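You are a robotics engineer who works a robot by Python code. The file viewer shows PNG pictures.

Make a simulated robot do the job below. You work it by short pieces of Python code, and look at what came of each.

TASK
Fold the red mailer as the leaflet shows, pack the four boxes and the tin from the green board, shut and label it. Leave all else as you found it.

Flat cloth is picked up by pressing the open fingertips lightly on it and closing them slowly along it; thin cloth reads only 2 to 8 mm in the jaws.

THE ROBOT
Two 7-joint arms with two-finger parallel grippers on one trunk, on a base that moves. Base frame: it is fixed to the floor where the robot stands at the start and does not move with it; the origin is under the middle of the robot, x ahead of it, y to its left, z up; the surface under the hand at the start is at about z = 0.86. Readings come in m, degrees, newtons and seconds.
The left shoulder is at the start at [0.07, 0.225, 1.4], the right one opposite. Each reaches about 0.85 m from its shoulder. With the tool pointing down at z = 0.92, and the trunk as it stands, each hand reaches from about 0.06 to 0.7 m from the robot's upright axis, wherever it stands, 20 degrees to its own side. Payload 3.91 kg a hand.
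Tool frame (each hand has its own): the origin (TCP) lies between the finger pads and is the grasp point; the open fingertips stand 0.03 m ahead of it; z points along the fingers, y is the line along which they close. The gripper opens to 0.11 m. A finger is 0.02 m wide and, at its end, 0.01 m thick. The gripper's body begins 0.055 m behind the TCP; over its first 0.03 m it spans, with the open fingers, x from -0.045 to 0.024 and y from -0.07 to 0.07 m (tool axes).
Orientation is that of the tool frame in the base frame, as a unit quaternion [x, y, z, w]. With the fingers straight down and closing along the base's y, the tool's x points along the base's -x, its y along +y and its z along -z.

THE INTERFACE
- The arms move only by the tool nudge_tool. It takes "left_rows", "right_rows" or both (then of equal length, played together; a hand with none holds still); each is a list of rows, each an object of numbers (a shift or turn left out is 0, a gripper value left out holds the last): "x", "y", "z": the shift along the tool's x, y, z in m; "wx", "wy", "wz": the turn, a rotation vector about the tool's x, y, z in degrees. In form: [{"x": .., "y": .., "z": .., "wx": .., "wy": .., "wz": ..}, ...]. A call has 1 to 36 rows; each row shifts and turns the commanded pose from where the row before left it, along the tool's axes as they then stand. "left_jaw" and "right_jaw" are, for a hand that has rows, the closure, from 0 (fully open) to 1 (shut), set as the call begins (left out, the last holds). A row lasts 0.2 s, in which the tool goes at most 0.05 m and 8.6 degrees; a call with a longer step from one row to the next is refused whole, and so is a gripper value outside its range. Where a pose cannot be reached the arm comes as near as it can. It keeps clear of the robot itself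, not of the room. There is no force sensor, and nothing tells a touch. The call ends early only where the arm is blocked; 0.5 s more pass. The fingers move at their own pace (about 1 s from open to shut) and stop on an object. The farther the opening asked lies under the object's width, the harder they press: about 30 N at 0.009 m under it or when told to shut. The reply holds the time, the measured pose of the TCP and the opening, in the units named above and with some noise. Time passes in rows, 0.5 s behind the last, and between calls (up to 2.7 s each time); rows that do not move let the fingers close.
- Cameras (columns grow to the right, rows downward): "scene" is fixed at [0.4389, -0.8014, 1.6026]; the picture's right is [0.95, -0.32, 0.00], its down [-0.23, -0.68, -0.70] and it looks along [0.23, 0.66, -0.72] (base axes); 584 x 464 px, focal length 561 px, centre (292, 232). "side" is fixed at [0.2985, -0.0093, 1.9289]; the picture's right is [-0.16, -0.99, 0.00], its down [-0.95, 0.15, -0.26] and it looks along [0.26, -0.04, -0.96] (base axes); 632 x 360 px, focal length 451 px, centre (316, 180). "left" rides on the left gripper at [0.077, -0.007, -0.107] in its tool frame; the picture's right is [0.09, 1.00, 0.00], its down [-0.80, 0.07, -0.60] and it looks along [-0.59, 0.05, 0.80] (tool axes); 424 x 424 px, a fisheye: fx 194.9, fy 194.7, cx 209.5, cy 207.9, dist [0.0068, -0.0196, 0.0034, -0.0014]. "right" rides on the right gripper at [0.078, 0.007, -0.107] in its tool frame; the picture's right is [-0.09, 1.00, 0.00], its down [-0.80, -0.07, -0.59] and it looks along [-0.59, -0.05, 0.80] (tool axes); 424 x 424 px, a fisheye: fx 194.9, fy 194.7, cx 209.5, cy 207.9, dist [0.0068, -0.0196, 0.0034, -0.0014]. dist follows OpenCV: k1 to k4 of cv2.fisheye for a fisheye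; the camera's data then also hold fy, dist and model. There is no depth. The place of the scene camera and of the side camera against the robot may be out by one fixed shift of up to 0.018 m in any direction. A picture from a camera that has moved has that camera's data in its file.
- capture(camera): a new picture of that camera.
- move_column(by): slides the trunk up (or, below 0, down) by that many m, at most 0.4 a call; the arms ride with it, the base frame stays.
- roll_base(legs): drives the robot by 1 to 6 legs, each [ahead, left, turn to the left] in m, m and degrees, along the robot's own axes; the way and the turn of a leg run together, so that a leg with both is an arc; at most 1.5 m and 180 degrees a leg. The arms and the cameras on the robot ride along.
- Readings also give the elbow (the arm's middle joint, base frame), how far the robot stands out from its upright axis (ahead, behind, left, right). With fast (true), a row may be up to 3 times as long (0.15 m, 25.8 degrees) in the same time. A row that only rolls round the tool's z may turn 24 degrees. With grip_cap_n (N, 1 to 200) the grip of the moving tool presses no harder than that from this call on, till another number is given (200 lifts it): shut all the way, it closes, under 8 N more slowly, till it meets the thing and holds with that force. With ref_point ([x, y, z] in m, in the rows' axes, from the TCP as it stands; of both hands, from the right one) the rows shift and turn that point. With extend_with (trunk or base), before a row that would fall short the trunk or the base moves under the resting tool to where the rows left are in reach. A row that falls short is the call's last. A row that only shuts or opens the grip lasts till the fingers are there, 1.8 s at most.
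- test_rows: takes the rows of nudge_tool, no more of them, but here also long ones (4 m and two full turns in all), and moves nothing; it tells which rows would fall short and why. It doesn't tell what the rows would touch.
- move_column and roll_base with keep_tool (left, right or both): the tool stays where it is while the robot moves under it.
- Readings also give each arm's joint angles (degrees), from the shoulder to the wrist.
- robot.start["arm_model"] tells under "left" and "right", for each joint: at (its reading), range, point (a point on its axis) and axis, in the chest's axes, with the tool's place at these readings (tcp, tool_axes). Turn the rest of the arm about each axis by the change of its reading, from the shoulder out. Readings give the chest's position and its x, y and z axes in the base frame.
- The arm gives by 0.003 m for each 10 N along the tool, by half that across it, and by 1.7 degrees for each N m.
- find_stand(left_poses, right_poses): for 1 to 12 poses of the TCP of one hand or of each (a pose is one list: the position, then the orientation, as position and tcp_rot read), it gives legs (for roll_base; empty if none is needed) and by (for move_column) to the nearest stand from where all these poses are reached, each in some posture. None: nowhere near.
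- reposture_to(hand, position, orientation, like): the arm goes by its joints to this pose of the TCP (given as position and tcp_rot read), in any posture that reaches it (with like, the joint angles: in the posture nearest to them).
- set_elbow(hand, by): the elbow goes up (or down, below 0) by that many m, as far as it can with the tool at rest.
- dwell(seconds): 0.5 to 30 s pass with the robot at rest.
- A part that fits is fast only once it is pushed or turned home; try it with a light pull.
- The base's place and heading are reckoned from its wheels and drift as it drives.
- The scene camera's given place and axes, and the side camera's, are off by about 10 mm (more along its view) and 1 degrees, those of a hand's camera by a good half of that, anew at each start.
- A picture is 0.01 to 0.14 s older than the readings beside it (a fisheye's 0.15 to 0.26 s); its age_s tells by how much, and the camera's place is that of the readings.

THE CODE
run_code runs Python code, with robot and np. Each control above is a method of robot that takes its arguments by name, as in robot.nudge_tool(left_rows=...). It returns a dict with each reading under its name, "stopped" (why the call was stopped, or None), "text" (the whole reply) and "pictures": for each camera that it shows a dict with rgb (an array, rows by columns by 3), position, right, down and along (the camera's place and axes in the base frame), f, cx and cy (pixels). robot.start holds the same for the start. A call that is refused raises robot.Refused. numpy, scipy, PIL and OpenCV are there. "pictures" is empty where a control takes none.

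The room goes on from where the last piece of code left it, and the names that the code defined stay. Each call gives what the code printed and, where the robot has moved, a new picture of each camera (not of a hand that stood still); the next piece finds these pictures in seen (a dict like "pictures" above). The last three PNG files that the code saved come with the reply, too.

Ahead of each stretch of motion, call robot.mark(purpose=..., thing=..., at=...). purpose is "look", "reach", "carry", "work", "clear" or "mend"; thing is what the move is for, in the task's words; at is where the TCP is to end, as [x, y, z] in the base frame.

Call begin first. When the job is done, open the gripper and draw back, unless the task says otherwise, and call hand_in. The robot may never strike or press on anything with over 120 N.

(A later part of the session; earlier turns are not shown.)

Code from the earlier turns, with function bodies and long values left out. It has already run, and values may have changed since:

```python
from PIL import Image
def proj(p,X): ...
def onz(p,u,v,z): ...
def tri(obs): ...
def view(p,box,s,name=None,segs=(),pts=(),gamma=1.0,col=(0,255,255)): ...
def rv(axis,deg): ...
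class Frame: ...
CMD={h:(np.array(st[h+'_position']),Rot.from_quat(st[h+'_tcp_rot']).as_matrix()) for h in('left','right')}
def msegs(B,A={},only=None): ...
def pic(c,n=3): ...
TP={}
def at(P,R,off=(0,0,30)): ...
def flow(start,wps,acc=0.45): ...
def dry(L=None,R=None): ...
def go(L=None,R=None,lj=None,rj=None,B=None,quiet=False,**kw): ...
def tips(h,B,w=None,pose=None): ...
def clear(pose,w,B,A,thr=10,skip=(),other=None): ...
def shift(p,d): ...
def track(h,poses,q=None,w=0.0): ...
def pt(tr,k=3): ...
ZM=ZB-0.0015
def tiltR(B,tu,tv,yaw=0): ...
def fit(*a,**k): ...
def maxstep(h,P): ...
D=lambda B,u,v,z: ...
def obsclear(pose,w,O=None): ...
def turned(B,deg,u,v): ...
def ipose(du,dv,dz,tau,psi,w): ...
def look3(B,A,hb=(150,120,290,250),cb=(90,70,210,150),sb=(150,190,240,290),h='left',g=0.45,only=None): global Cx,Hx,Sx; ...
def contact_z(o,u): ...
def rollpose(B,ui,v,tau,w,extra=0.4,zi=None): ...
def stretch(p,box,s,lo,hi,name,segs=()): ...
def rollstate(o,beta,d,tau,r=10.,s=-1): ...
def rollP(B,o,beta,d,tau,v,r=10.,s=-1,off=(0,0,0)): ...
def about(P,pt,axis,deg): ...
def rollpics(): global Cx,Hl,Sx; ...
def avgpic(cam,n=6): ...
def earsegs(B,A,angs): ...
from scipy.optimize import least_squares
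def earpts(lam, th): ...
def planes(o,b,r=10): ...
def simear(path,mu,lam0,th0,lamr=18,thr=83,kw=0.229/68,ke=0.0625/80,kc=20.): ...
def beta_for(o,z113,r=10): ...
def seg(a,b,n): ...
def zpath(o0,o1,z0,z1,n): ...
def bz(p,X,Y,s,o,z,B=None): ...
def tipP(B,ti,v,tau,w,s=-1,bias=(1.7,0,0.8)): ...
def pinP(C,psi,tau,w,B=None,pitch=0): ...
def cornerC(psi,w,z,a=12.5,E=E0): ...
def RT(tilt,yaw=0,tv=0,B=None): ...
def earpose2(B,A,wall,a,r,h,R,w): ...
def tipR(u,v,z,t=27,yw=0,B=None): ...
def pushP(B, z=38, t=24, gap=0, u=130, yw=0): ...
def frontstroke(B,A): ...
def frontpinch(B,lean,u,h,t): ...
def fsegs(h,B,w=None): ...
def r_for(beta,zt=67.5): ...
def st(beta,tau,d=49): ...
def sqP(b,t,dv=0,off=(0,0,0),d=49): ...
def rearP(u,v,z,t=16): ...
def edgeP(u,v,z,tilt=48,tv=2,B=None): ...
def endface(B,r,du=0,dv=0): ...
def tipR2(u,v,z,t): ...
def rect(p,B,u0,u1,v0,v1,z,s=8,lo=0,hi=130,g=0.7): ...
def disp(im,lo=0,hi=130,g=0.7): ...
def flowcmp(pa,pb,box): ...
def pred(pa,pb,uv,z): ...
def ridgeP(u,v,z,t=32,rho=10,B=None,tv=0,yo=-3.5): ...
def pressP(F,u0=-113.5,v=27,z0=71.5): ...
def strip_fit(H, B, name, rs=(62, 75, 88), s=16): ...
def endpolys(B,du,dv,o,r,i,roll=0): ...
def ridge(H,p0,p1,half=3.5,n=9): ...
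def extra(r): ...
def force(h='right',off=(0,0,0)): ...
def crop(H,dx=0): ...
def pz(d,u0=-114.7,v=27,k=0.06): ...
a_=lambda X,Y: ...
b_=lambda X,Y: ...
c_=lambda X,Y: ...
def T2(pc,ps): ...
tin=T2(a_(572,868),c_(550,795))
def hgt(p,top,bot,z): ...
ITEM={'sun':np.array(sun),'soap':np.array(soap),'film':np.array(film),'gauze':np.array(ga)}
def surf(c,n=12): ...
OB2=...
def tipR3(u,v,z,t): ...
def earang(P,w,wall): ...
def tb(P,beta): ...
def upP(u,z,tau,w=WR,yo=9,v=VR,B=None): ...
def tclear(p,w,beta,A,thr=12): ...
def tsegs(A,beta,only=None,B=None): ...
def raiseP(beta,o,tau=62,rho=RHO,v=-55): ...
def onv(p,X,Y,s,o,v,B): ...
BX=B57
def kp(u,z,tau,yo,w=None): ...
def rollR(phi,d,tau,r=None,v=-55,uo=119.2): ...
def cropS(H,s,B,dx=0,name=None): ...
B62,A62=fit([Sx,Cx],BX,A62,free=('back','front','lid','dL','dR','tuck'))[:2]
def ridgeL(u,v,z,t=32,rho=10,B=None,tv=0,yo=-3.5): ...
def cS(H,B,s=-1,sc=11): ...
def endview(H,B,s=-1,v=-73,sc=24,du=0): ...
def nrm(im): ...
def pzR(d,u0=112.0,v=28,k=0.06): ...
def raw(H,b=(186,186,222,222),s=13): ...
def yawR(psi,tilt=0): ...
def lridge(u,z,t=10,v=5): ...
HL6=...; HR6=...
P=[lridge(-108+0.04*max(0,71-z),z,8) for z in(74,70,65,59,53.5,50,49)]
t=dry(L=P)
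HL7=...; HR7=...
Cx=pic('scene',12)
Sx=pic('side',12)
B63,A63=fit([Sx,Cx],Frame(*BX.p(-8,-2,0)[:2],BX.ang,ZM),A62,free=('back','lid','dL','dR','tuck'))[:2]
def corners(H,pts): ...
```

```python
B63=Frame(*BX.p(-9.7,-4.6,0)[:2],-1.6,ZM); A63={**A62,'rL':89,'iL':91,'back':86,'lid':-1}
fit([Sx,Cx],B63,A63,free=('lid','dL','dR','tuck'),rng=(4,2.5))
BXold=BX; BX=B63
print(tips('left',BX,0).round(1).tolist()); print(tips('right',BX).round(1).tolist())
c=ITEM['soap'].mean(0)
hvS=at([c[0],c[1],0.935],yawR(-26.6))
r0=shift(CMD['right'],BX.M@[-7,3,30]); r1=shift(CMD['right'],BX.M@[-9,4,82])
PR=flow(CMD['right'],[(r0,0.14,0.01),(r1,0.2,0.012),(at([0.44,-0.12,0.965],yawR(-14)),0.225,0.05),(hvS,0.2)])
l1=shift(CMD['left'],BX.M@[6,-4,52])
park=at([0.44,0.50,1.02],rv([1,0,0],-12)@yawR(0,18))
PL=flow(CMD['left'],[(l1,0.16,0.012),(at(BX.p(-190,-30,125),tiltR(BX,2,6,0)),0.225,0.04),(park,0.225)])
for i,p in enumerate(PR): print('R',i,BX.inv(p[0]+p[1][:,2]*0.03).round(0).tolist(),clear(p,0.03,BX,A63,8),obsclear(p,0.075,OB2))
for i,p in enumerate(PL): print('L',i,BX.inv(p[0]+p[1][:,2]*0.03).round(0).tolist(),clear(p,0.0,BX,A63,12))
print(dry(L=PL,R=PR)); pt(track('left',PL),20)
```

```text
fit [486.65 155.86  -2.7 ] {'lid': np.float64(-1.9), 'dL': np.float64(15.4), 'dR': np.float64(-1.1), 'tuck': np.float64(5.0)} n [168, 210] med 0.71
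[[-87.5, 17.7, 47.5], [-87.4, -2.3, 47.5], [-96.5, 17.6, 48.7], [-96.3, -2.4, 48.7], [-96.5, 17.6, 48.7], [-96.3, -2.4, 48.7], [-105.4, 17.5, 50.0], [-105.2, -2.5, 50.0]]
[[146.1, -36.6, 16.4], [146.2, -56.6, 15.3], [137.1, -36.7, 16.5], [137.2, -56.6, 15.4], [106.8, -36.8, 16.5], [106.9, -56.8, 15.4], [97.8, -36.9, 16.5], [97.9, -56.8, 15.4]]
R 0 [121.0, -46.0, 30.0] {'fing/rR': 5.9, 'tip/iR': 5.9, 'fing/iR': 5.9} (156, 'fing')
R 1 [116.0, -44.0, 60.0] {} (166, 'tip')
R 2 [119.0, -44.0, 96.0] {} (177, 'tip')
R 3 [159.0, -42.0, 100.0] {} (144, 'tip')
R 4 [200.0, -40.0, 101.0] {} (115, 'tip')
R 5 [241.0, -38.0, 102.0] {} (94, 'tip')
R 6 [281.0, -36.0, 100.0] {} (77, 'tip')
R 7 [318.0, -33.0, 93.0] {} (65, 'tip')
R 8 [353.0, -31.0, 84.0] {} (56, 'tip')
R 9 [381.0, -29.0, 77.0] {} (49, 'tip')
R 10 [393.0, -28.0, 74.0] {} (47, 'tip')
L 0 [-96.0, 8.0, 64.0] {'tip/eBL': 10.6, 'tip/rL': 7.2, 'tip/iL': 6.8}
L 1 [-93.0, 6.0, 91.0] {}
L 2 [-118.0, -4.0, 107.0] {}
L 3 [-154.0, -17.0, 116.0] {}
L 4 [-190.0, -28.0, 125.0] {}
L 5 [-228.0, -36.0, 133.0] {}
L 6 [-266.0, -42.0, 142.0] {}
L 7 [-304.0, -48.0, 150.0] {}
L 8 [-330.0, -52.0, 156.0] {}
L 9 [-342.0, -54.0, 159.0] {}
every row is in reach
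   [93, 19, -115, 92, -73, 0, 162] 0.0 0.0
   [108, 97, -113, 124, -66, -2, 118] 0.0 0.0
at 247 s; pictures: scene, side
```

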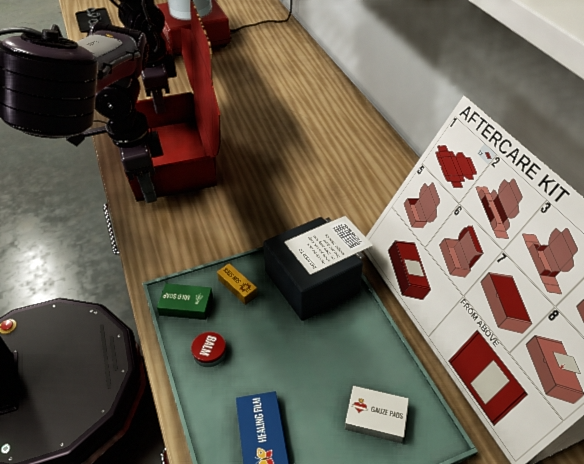

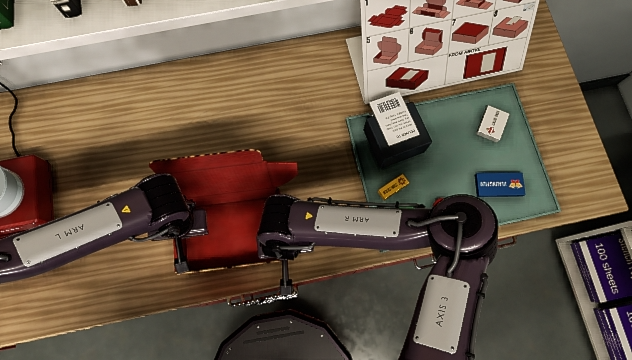

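```python
robot.mark(purpose='reach',thing='soap box on the green board (left hand draws back)',at=hvS[0].round(4).tolist())
r=go(L=PL,R=PR,rj=1-0.074/0.11,B=BX)
Cx=pic('scene',8);Sx=pic('side',8);Hr=pic('right',8)
B64,A64=fit([Sx,Cx],BX,A63,free=('lid','dL','dR','tuck'),rng=(4,2.5))
def psegs(c): return [(c[i],c[(i+1)%4]) for i in range(4)]
def circ(c,r,n=24): 
    q=np.array([c+[r*np.cos(a),r*np.sin(a),0] for a in np.linspace(0,2*np.pi,n+1)]); return [(q[i],q[i+1]) for i in range(n)]
sg=sum([psegs(c) for c in ITEM.values()],[])+circ(tin,0.0265)
view(Hr,(40,60,380,280),4,'a.png',sg,gamma=0.6)
view(Sx,(130,130,330,290),6,'b.png',msegs(B64,A64,['base','front','back','lid','tuck','dL','dR','rL','rR']),gamma=0.6)
view(Cx,(110,0,240,210),5,'c.png',msegs(B64,A64,['base','front','back','lid','tuck','dL','dR','rL','rR']),gamma=0.6)
```

```text
left pos [0.4301 0.5039 1.0477] ('box', [-345.7, -63.6, 186.7]) err [ 2.  -0.6 -0.2] rot [-0.1 -0.1  0.2] w 0.0 q [113.6, 97.8, -116.7, 124.8, -67.4, -2.4, 118.6]
right pos [ 0.4451 -0.2347  0.9632] ('box', [392.2, -27.9, 102.2]) err [-1.2  0.  -1.8] rot [-0.1  0.3 -0.1] w 0.074 q [92.4, 74.6, -110.0, 104.2, -72.5, -3.4, 145.5]
t 249.8 chest [0.0343, 0.1521, 1.3186] base [0.0292, 0.1534, -0.1]
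fit [487.52 155.44  -1.92] {'lid': np.float64(-1.4), 'dL': np.float64(14.6), 'dR': np.float64(0.9), 'tuck': np.float64(4.2)} n [386, 163] med 0.78
at 250 s; pictures: scene, right, left, side, a.png, b.png, c.png
```

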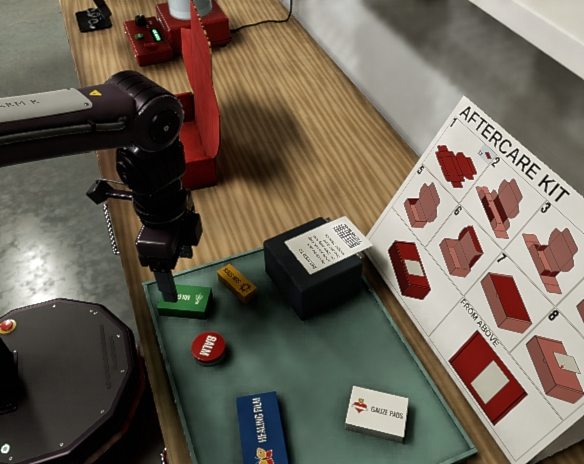

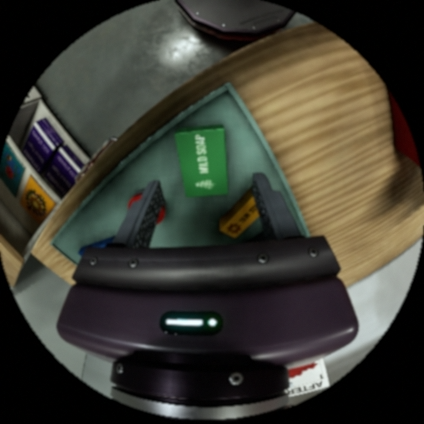

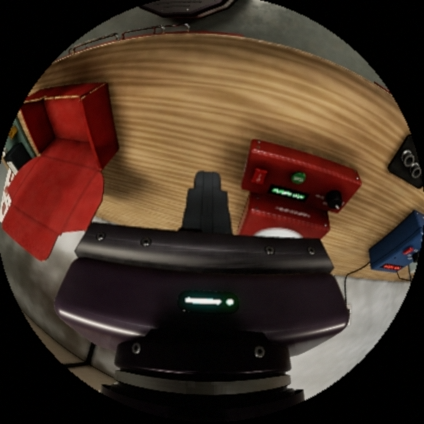

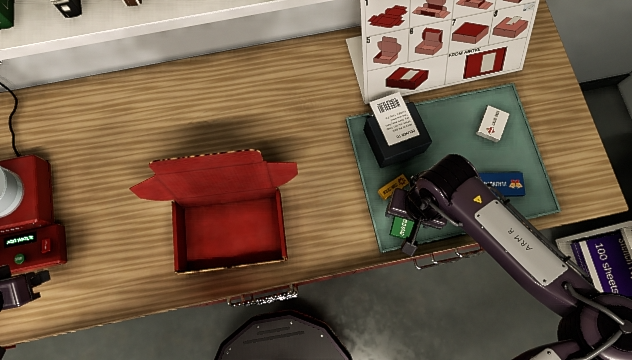

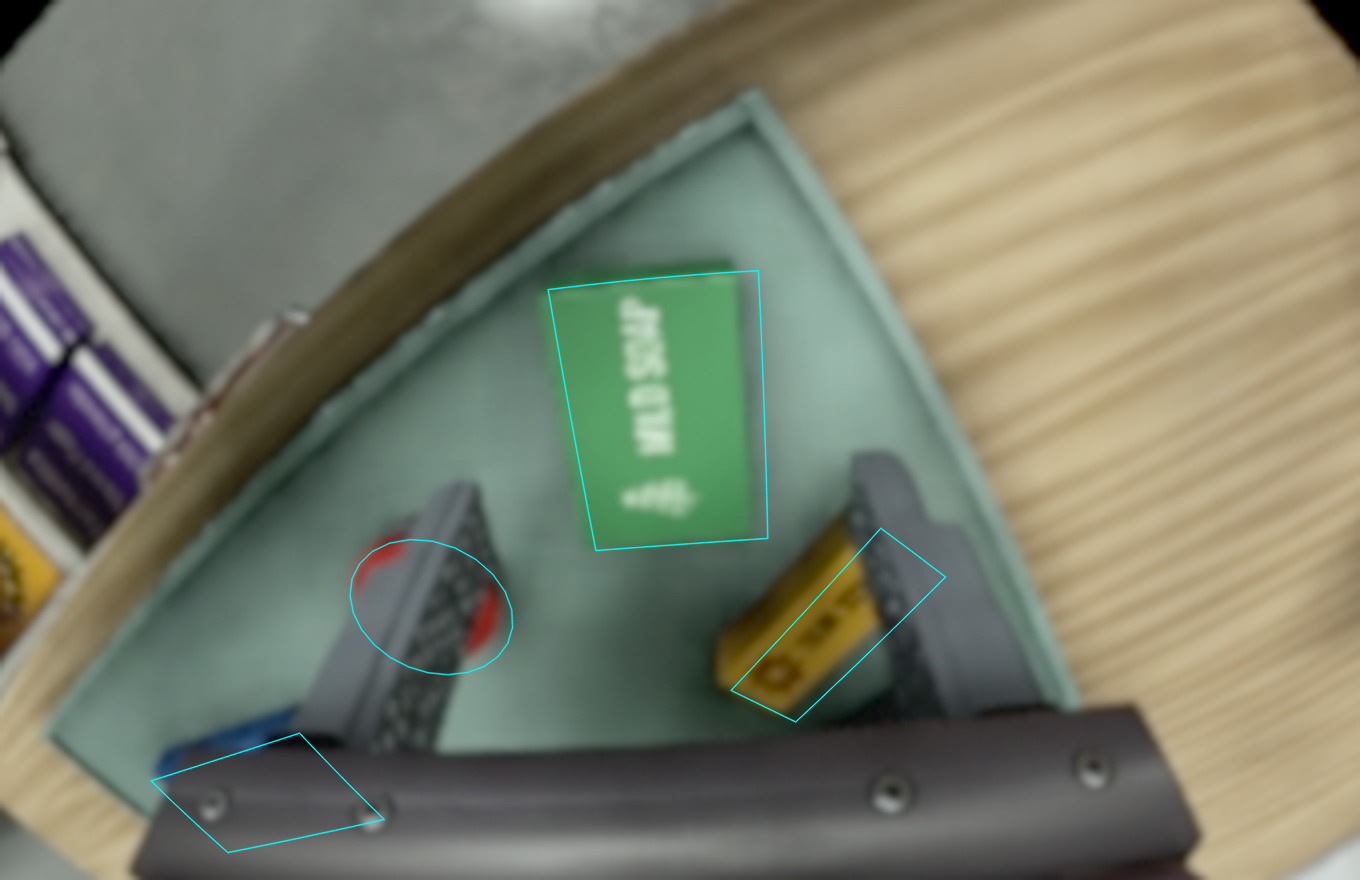

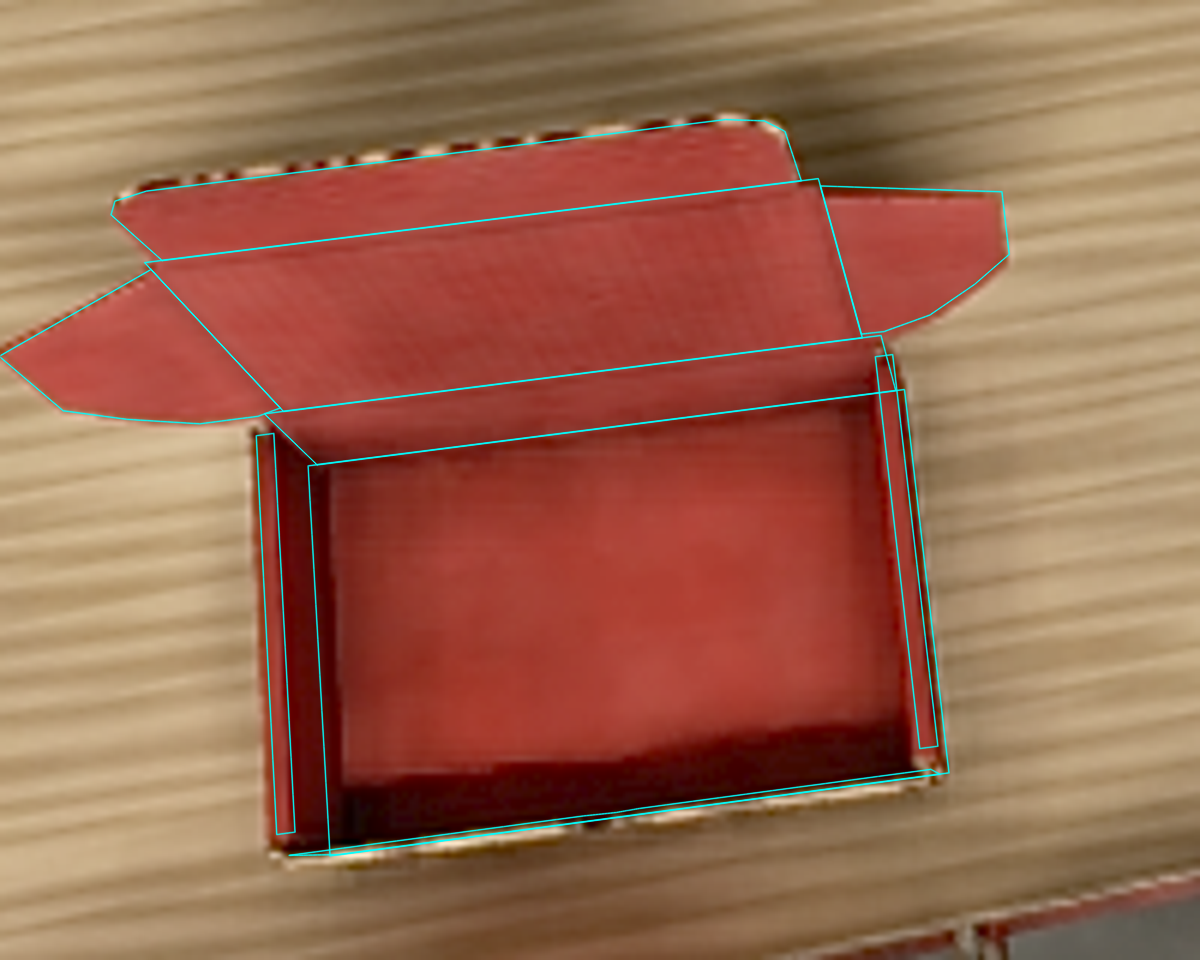

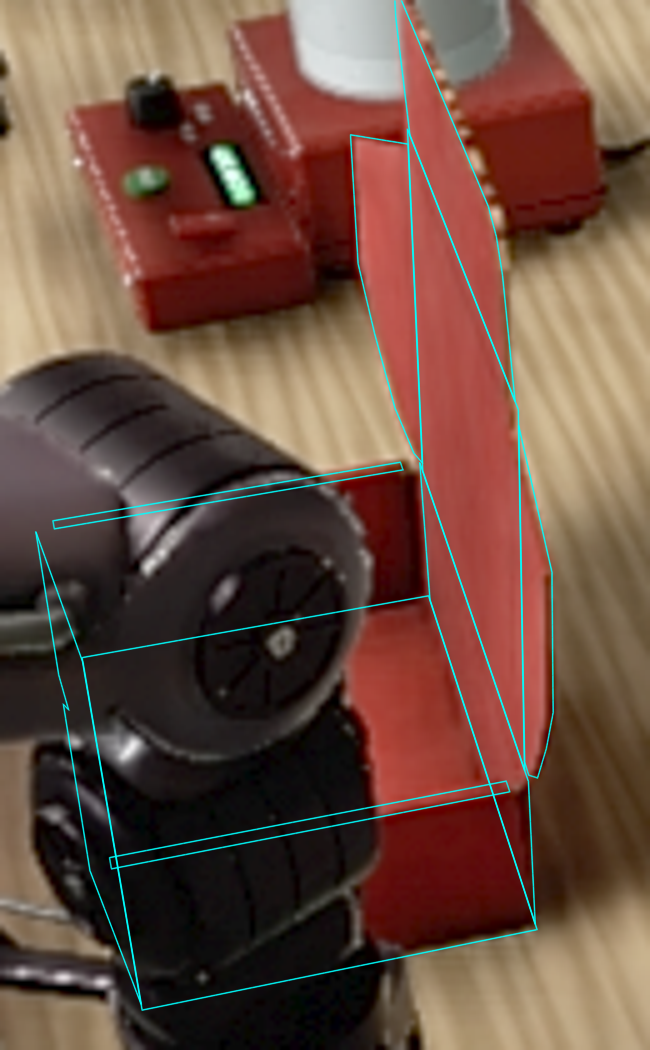

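```python
def cp(box,s): return lambda x,y:(box[0]+(x+.5)/s-.5,box[1]+(y+.5)/s-.5)
def rectinfo(c):
    c=np.array(c); e=[(c[(i+1)%4]-c[i])[:2]*1000 for i in range(4)]; L=[np.linalg.norm(x) for x in e]
    i=0 if L[0]>L[1] else 1; d=e[i]-e[i+2]; return c.mean(0).round(4),np.round(L,1),round(np.degrees(np.arctan2(d[1],d[0]))%180,1)
view(Hr,(165,115,240,205),11,'a.png',gamma=0.7); view(Cx,(150,275,225,325),12,'b.png',gamma=0.6)
f=cp((40,60),4)
for z in(0.885,0.8895,0.894): print(z,rectinfo([onz(Hr,*f(*q),z) for q in((540,290),(737,275),(752,537),(587,551))]))
```

```text
0.885 (array([ 0.4453, -0.2401,  0.885 ]), array([47.2, 74.6, 47. , 76.3]), np.float64(153.4))
0.8895 (array([ 0.4436, -0.2389,  0.8895]), array([46.1, 72.8, 45.9, 74.4]), np.float64(153.4))
0.894 (array([ 0.442 , -0.2376,  0.894 ]), array([44.9, 70.9, 44.7, 72.6]), np.float64(153.4))
at 250 s; pictures: a.png, b.png
```

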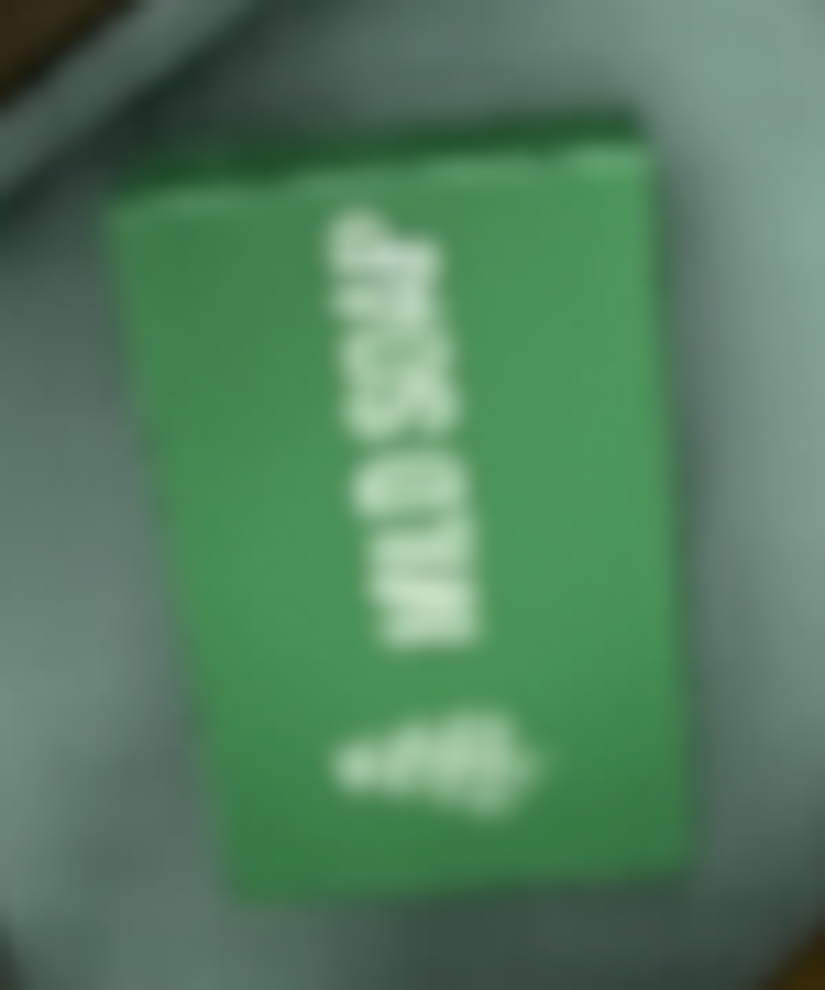

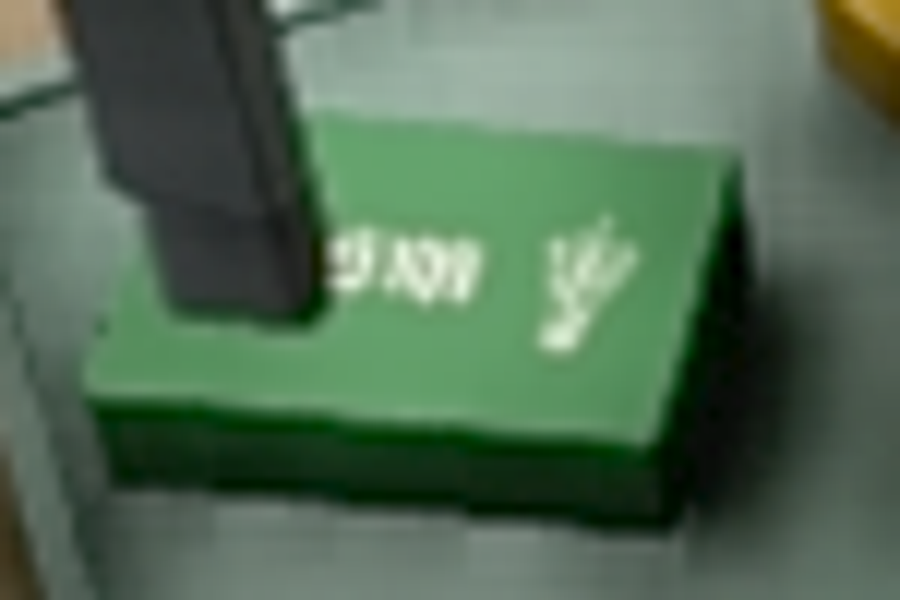

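```python
fa=cp((165,115),11); fb=cp((150,275),12)
hc=[fa(102,203),fa(652,145),fa(695,872),fa(230,908)]
sc_={0:fb(80,392),2:fb(742,152),3:fb(655,446)}
for i,q in sc_.items(): print(i,tri([(Hr,*hc[i]),(Cx,*q)]))
for z in(0.884,0.886,0.888): print(z,rectinfo([onz(Hr,*q,z) for q in hc]),np.linalg.norm(onz(Cx,*sc_[0],z)-onz(Cx,*sc_[3],z)),np.linalg.norm(onz(Cx,*sc_[2],z)-onz(Cx,*sc_[3],z)))
top=onz(Cx,*sc_[3],0.887)
for h in(16,18,20,22): print(h,(proj(Cx,top-[0,0,h/1000])-[150,275]+.5)*12-.5)
# fingertip check in scene
p_,R_=TP['right']
for y in(-37,-46): print([((proj(Cx,p_+R_@np.array([x,y,30])/1000)-[150,275]+.5)*12-.5).round(0).tolist() for x in(-10,10)])
```

```text
0 (array([ 0.40039284, -0.24304974,  0.89208107]), [array([0.4, 0.4]), array([-0.3,  0.1])])
2 (array([ 0.48738864, -0.23359758,  0.89122539]), [array([1.2, 1. ]), array([-0.7,  0.8])])
3 (array([ 0.46634142, -0.27546119,  0.89130345]), [array([1. , 0.9]), array([-0.8,  0.7])])
0.884 (array([ 0.4453, -0.2407,  0.884 ]), array([48.4, 75.6, 48.4, 75.4]), np.float64(153.5)) 0.07504460324915062 0.0477542511813603
0.886 (array([ 0.4446, -0.2402,  0.886 ]), array([47.9, 74.8, 47.9, 74.6]), np.float64(153.5)) 0.07482906381764862 0.047617093761562125
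0.888 (array([ 0.4439, -0.2396,  0.888 ]), array([47.3, 73.9, 47.4, 73.8]), np.float64(153.5)) 0.07461352438614656 0.04747993634176383
16 [670.15728132 520.26430922]
18 [672.02356095 529.40829517]
20 [673.88363858 538.52189396]
22 [675.73754509 547.60525681]
[[361.0, 292.0], [199.0, 274.0]]
[[340.0, 352.0], [178.0, 334.0]]
at 250 s; pictures: none, as the robot has not moved
```

```python
gS=at([0.4443,-0.2402,0.8755],yawR(-26.5))
P=flow(CMD['right'],[(gS,0.13)])
print(dry(R=P))
robot.mark(purpose='reach',thing='soap box',at=gS[0].round(4).tolist())
r=go(R=P,B=BX,quiet=True)
r=go(R=[gS],rj=1.0,grip_cap_n=14,B=BX)
Hr=pic('right',6);Cx=pic('scene',4)
Image.fromarray(np.hstack([view(Hr,(120,110,300,260),4,gamma=0.6),view(Cx,(140,255,230,330),8,gamma=0.6)])).save('a.png')
```

```text
every row is in reach
left pos [0.4302 0.5045 1.0481] ('box', [-346.3, -63.4, 187.1]) err [ 1.4 -0.5  0.2] rot [-0.1 -0.1  0.1] w 0.0 q [113.2, 97.7, -117.1, 124.6, -66.8, -2.7, 118.3]
right pos [ 0.4458 -0.2379  0.9046] ('box', [395.4, -27.1, 43.6]) err [-2.4  1.5 -0.9] rot [-0.2  0.1 -0.1] w 0.0474 q [85.1, 70.8, -113.5, 98.1, -62.2, -5.4, 142.9]
t 253.8 chest [0.0354, 0.1518, 1.3215] base [0.0292, 0.1535, -0.1]
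at 254 s; pictures: scene, right, side, a.png
```

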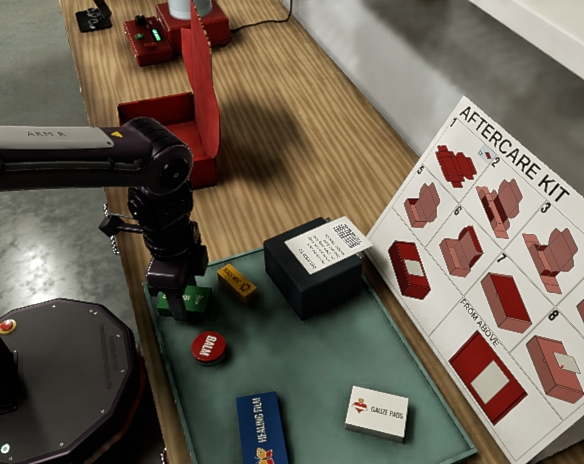

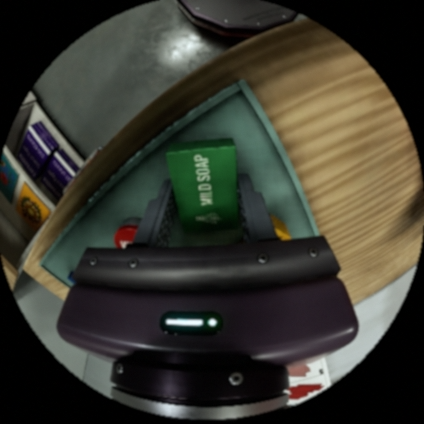

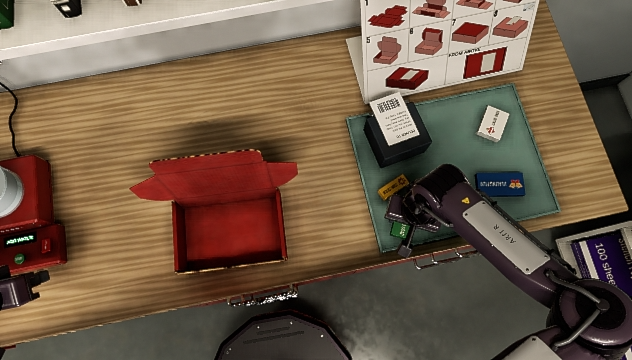

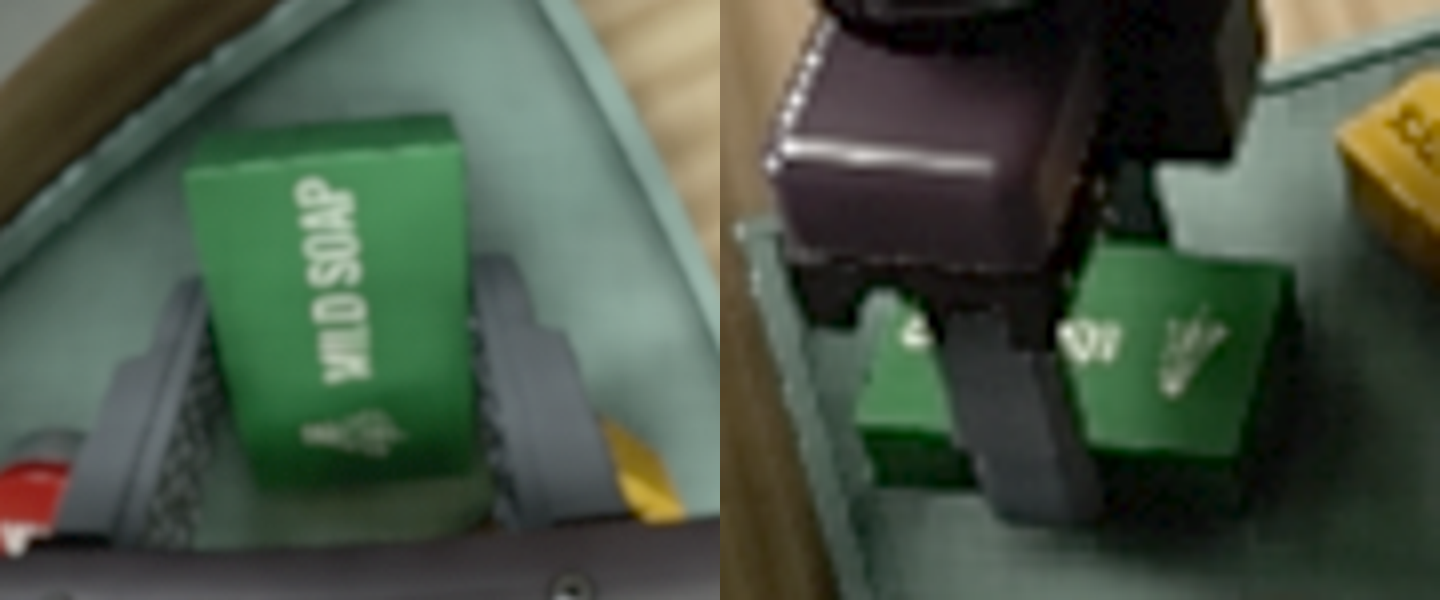

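```python
def inhand(H,top,bot,W,h='right',L0=74,H0=18):
    """top: near-left, near-right, far-right, far-left px (None if hidden); bot: near-left, near-right. Box upright in the world; returns centre in tool frame etc."""
    p,R=TP[h]; psi=np.arctan2(-R[1,0],-R[0,0]); 
    def pts(x):
        a=psi+np.radians(x[5]); f=np.array([np.cos(a),np.sin(a),0]); l=np.array([-f[1],f[0],0]); c=p+R[:,2]*0.03+(f*x[0]+l*x[1]+np.array([0,0,x[2]]))/1000
        T=[c+(f*sx*x[3]/2+l*sy*W/2)/1000 for sx,sy in((-1,-1),(-1,1),(1,1),(1,-1))]
        return T,[T[0]-[0,0,x[4]/1000],T[1]-[0,0,x[4]/1000]]
    def f(x):
        T,Bt=pts(x); return np.concatenate([proj(H,a)-np.array(b) for a,b in zip(T+Bt,list(top)+list(bot)) if b is not None]+[[0.01*(x[3]-L0),0.01*(x[4]-H0)]])
    s=least_squares(f,[0,0,12,L0,H0,0]); print('ahead %.1f left %.1f top over tips %.1f length %.1f height %.1f yaw %.1f'%tuple(s.x),'res',np.abs(s.fun).max().round(2),'| bottom z',round(p[2]+R[2,2]*0.03+(s.x[2]-s.x[4])/1000,4)); return s.x
f=cp((120,110),4)
xs=inhand(Hr,[f(185,175),f(462,143),f(472,470),f(253,487)],[f(200,135),f(450,112)],48.5)
BX=Frame(0.4855,0.1562,-1.75,ZM); A64.update(front=85)
hvP=at(BX.p(-58,-29,92),yawR(BX.ang+90))
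P=flow(CMD['right'],[(shift(gS,[0,0,45]),0.15,0.02),(at([0.452,-0.05,0.965],yawR(20)),0.225,0.06),(hvP,0.225)])
for i,p in enumerate(P): print(i,BX.inv(p[0]+p[1][:,2]*0.03).round(0).tolist(),clear(p,0.048,BX,A64,15),obsclear(p,0.048,OB2))
print(maxstep('right',P),dry(R=P))
```

```text
ahead 1.4 left -1.1 top over tips 9.8 length 74.2 height 20.2 yaw 0.6 res 0.96 | bottom z 0.8642
0 [397.0, -29.0, 32.0] {} (3, 'tip')
1 [388.0, -29.0, 61.0] {} (33, 'tip')
2 [355.0, -29.0, 69.0] {} (41, 'tip')
3 [323.0, -28.0, 77.0] {} (49, 'tip')
4 [290.0, -28.0, 85.0] {} (66, 'tip')
5 [257.0, -28.0, 92.0] {} (83, 'tip')
6 [225.0, -27.0, 99.0] {} (105, 'tip')
7 [193.0, -27.0, 102.0] {} (129, 'tip')
8 [161.0, -28.0, 102.0] {} (154, 'tip')
9 [130.0, -28.0, 101.0] {} (180, 'tip')
10 [99.0, -28.0, 99.0] {} (209, 'tip')
11 [68.0, -28.0, 98.0] {} (240, 'tip')
12 [37.0, -28.0, 96.0] {} (272, 'tip')
13 [6.0, -29.0, 95.0] {} (294, 'cam')
14 [-25.0, -29.0, 93.0] {} (315, 'cam')
15 [-48.0, -29.0, 92.0] {} (332, 'cam')
16 [-58.0, -29.0, 92.0] {} (340, 'cam')
(np.float64(0.034), np.float64(8.0)) every row is in reach
at 254 s; pictures: scene, side
```

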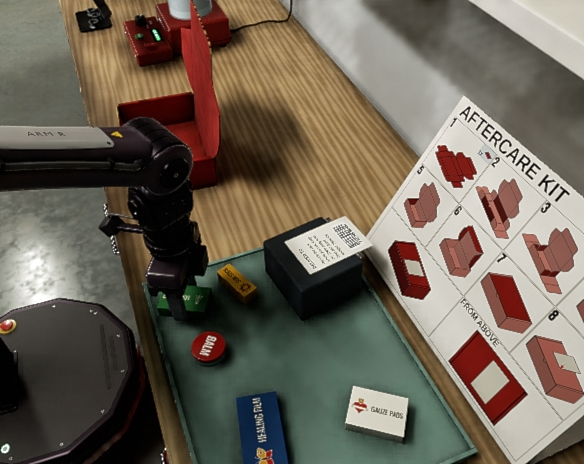

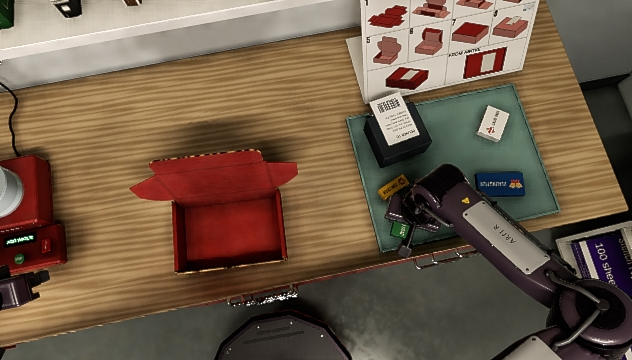

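```python
robot.mark(purpose='carry',thing='soap box',at=hvP[0].round(4).tolist())
r=go(R=P,B=BX)
Hr=pic('right',8);Hl=pic('left',8);Cx=pic('scene',6);Sx=pic('side',6)
only=['base','front','back','rL','rR','lid']
view(Hr,(60,0,360,270),4.3,'a.png',msegs(BX,A64,only),gamma=0.55)
view(Hl,(0,60,160,280),5,'b.png',msegs(BX,A64,only),gamma=0.55)
```

```text
left pos [0.4293 0.507  1.048 ] ('box', [-348.9, -66.8, 187.0]) err [-1.  -1.4  0.1] rot [-0.1 -0.2  0.2] w 0.0 q [113.7, 97.8, -116.4, 125.1, -67.9, -2.4, 119.0]
right pos [0.4593 0.2125 0.9815] ('box', [-55.4, -27.9, 120.5]) err [ 2.6  1.1 -1.5] rot [-0.3 -0.1 -0.2] w 0.0474 q [97.2, -0.6, -111.7, 87.0, -68.5, 8.3, 89.6]
t 258.3 chest [0.0358, 0.1545, 1.3163] base [0.0292, 0.1535, -0.1]
at 258 s; pictures: scene, right, side, a.png, b.png
```

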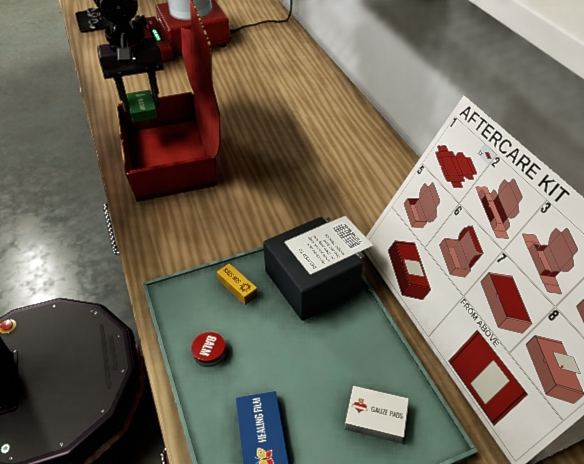

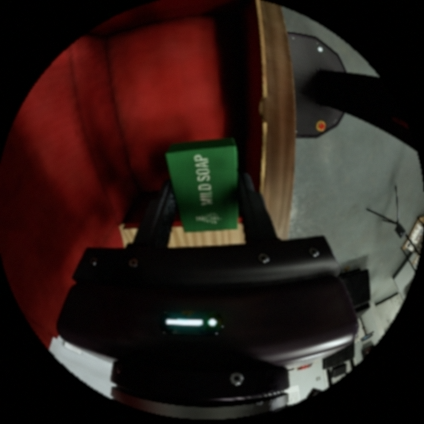

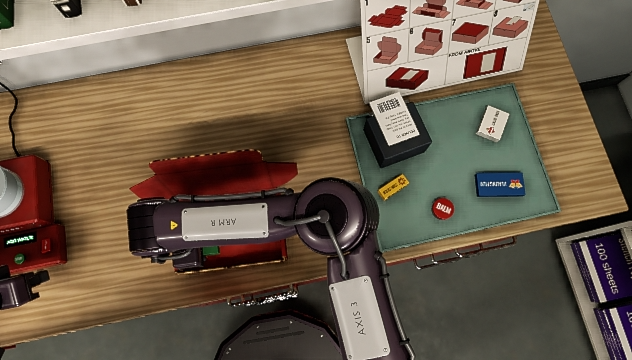

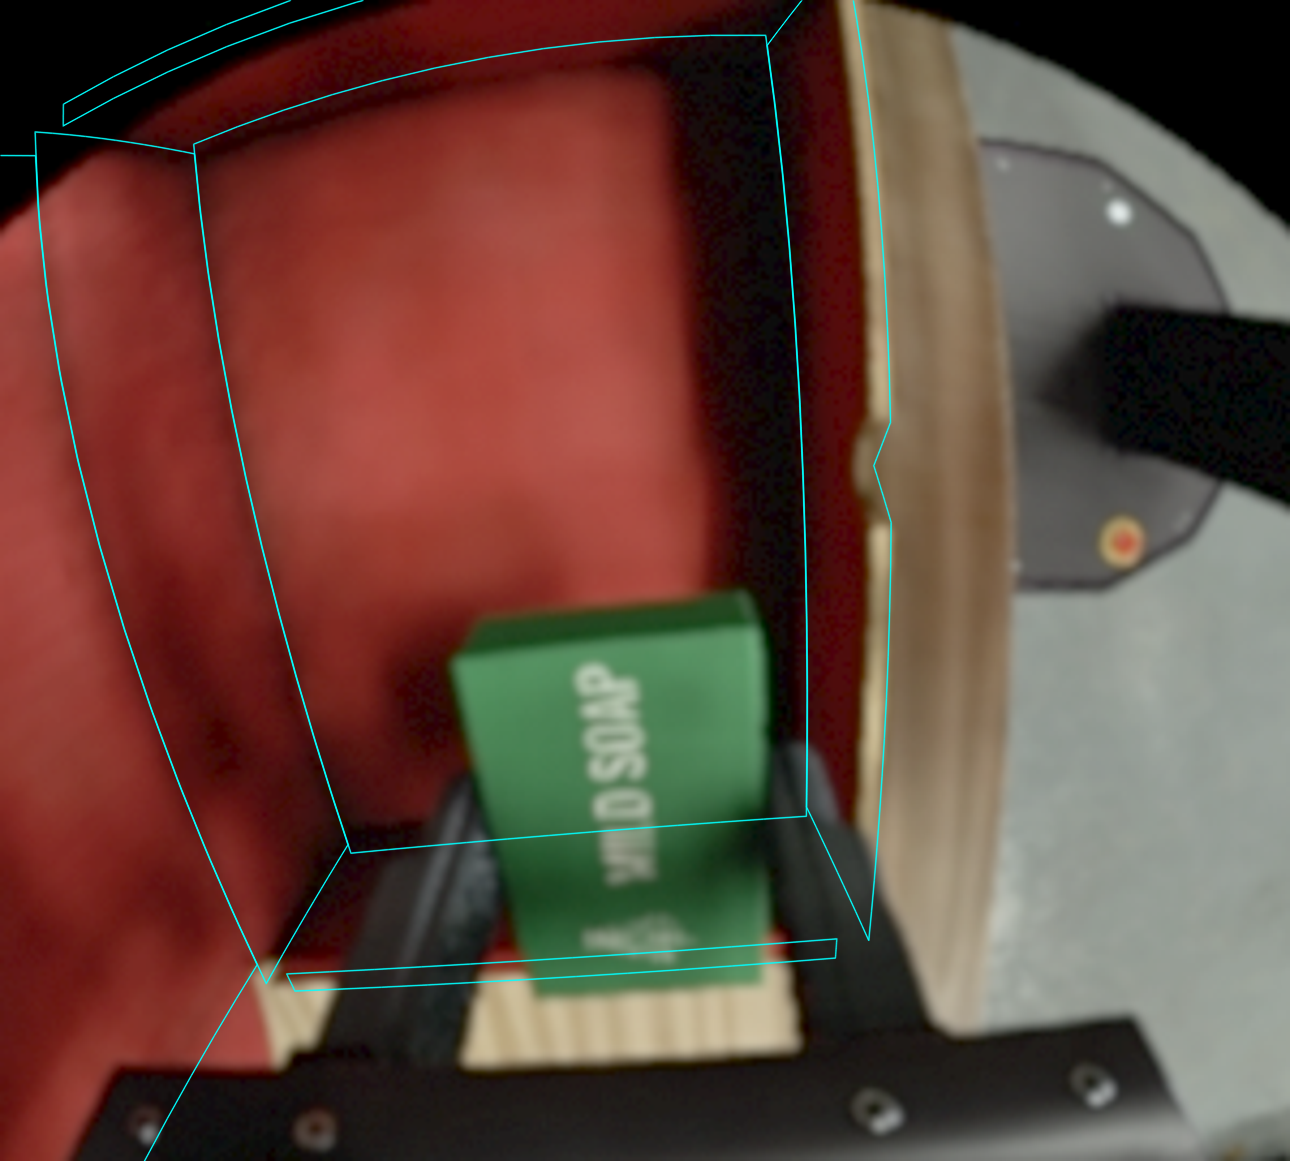

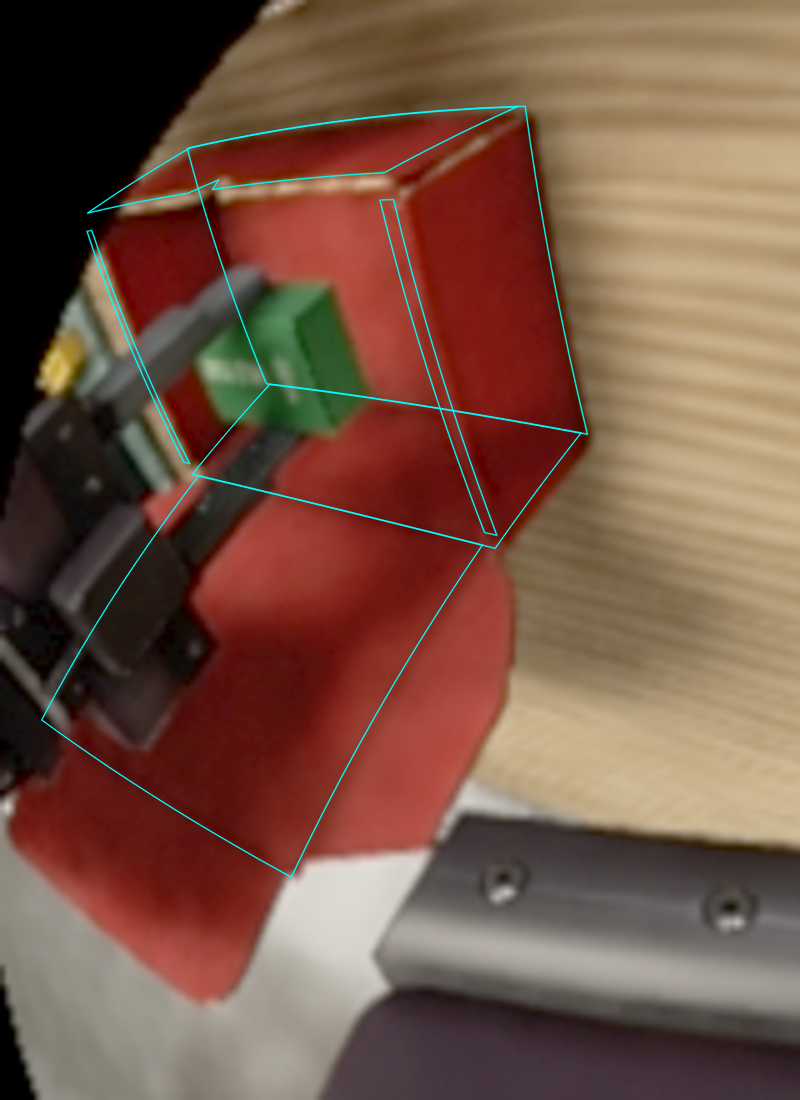

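```python
pS=at(BX.p(-58,-31,10.5),yawR(BX.ang+90-0.5))
P=flow(CMD['right'],[(at(BX.p(-58,-30.5,25),pS[1]),0.16,0.0),(pS,0.06)])
t=dry(R=P); print(t,len(P))
if 'every row' in t:
    robot.mark(purpose='carry',thing='soap box',at=pS[0].round(4).tolist())
    r=go(R=P,B=BX); print(force())
    Hr=pic('right',6); view(Hr,(60,0,360,270),3.5,'a.png',msegs(BX,A64,only),gamma=0.5)
c=ITEM['film'].mean(0)
hvF=at([c[0]-0.001,c[1]-0.004,0.955],yawR(81.1))
P=flow(pS,[(shift(pS,[0,0,88]),0.2,0.015),(at([0.46,-0.05,0.975],yawR(86)),0.225,0.08),(hvF,0.225)])
for i,p in enumerate(P): print(i,BX.inv(p[0]+p[1][:,2]*0.03).round(0).tolist(),clear(p,0.055,BX,A64,10),obsclear(p,0.055,OB2))
print(maxstep('right',P),dry(R=P+[shift(hvF,[0,0,-85])]))
```

```text
every row is in reach 5
left pos [0.4293 0.507  1.048 ] ('box', [-348.9, -66.9, 187.0]) err [-1.  -1.5  0.1] rot [-0.1 -0.2  0.2] w 0.0 q [113.5, 97.8, -116.5, 125.1, -67.6, -2.5, 118.9]
right pos [0.4558 0.2129 0.9018] ('box', [-55.8, -31.4, 40.8]) err [ 2.2 -0.4  0.3] rot [-0.2 -0.1 -0.1] w 0.0474 q [88.2, -4.1, -118.2, 79.5, -61.9, 3.2, 87.1]
t 260.0 chest [0.0354, 0.154, 1.3193] base [0.0292, 0.1534, -0.1]
along 1 N, across by twist 4 N, across defl 2.2 mm
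0 [-58.0, -31.0, 27.0] {'fing/front': 7.8} (305, 'cam')
1 [-58.0, -31.0, 59.0] {} (322, 'cam')
2 [-52.0, -31.0, 97.0] {} (339, 'cam')
3 [-10.0, -29.0, 101.0] {} (309, 'cam')
4 [34.0, -27.0, 104.0] {} (282, 'cam')
5 [77.0, -25.0, 106.0] {} (248, 'tip')
6 [120.0, -23.0, 109.0] {} (209, 'tip')
7 [164.0, -21.0, 111.0] {} (173, 'tip')
8 [207.0, -18.0, 112.0] {} (139, 'tip')
9 [250.0, -14.0, 112.0] {} (112, 'tip')
10 [293.0, -10.0, 110.0] {} (94, 'tip')
11 [337.0, -5.0, 108.0] {} (80, 'tip')
12 [380.0, -1.0, 106.0] {} (77, 'tip')
13 [423.0, 4.0, 104.0] {} (75, 'tip')
14 [466.0, 9.0, 102.0] {} (76, 'tip')
15 [509.0, 13.0, 100.0] {} (74, 'tip')
16 [552.0, 18.0, 98.0] {} (75, 'tip')
17 [595.0, 23.0, 96.0] {} (72, 'tip')
18 [626.0, 26.0, 95.0] {} (70, 'tip')
19 [640.0, 28.0, 94.0] {} (70, 'tip')
(np.float64(0.043), np.float64(0.5)) every row is in reach
at 260 s; pictures: scene, right, side, a.png
```

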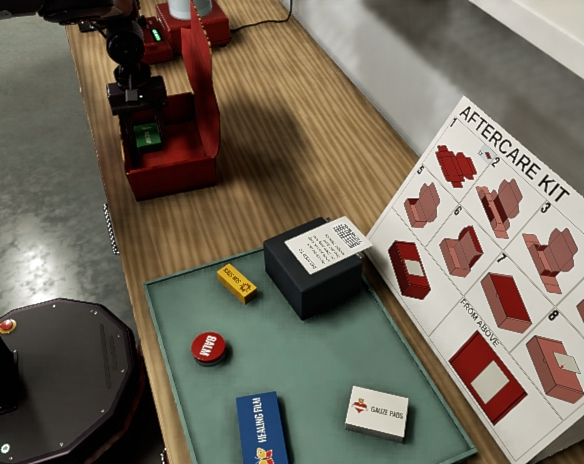

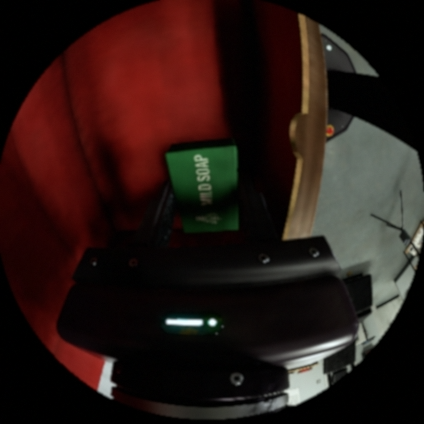

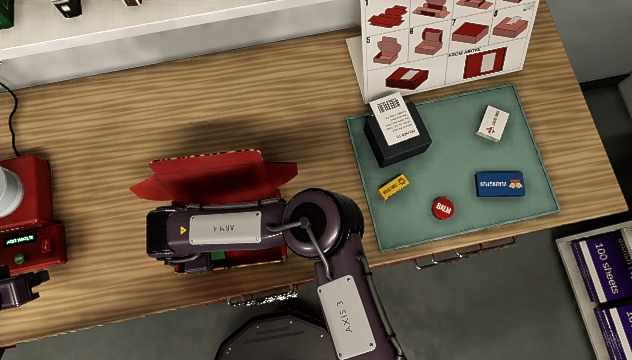

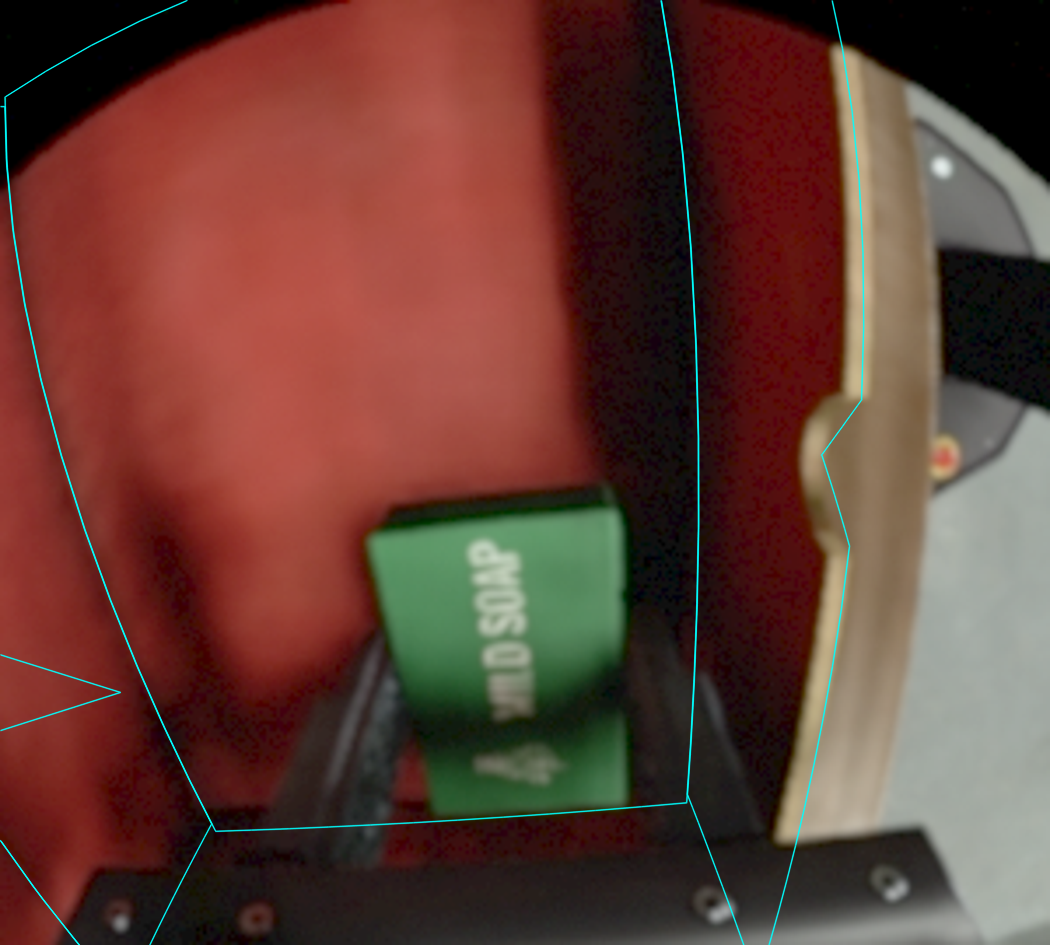

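```python
robot.mark(purpose='reach',thing='film box on the green board (after letting go of the soap)',at=hvF[0].round(4).tolist())
r=go(R=[pS]+P,rj=1-0.055/0.11,B=BX)
Hr=pic('right',8);Cx=pic('scene',6);Sx=pic('side',6)
view(Hr,(130,80,290,260),6,'a.png',psegs(ITEM['film']),gamma=0.65)
view(Sx,(150,180,310,290),7,'b.png',msegs(BX,A64,only),gamma=0.6)
view(Cx,(110,70,240,210),7,'c.png',gamma=0.6)
```

```text
left pos [0.4294 0.504  1.0479] ('box', [-345.9, -66.7, 186.9]) err [ 2.  -1.3 -0. ] rot [-0.2 -0.   0.2] w 0.0 q [113.2, 97.8, -116.9, 124.7, -67.0, -2.6, 118.4]
right pos [ 0.4961 -0.4838  0.9847] ('box', [639.4, 30.2, 123.7]) err [-0.4  2.7 -0.3] rot [ 0.2  0.1 -0.1] w 0.0547 q [98.8, 62.5, -129.9, 46.5, -68.0, 24.7, -3.6]
t 265.7 chest [0.0345, 0.1497, 1.3218] base [0.0292, 0.1535, -0.1]
at 266 s; pictures: scene, right, side, a.png, b.png, c.png
```

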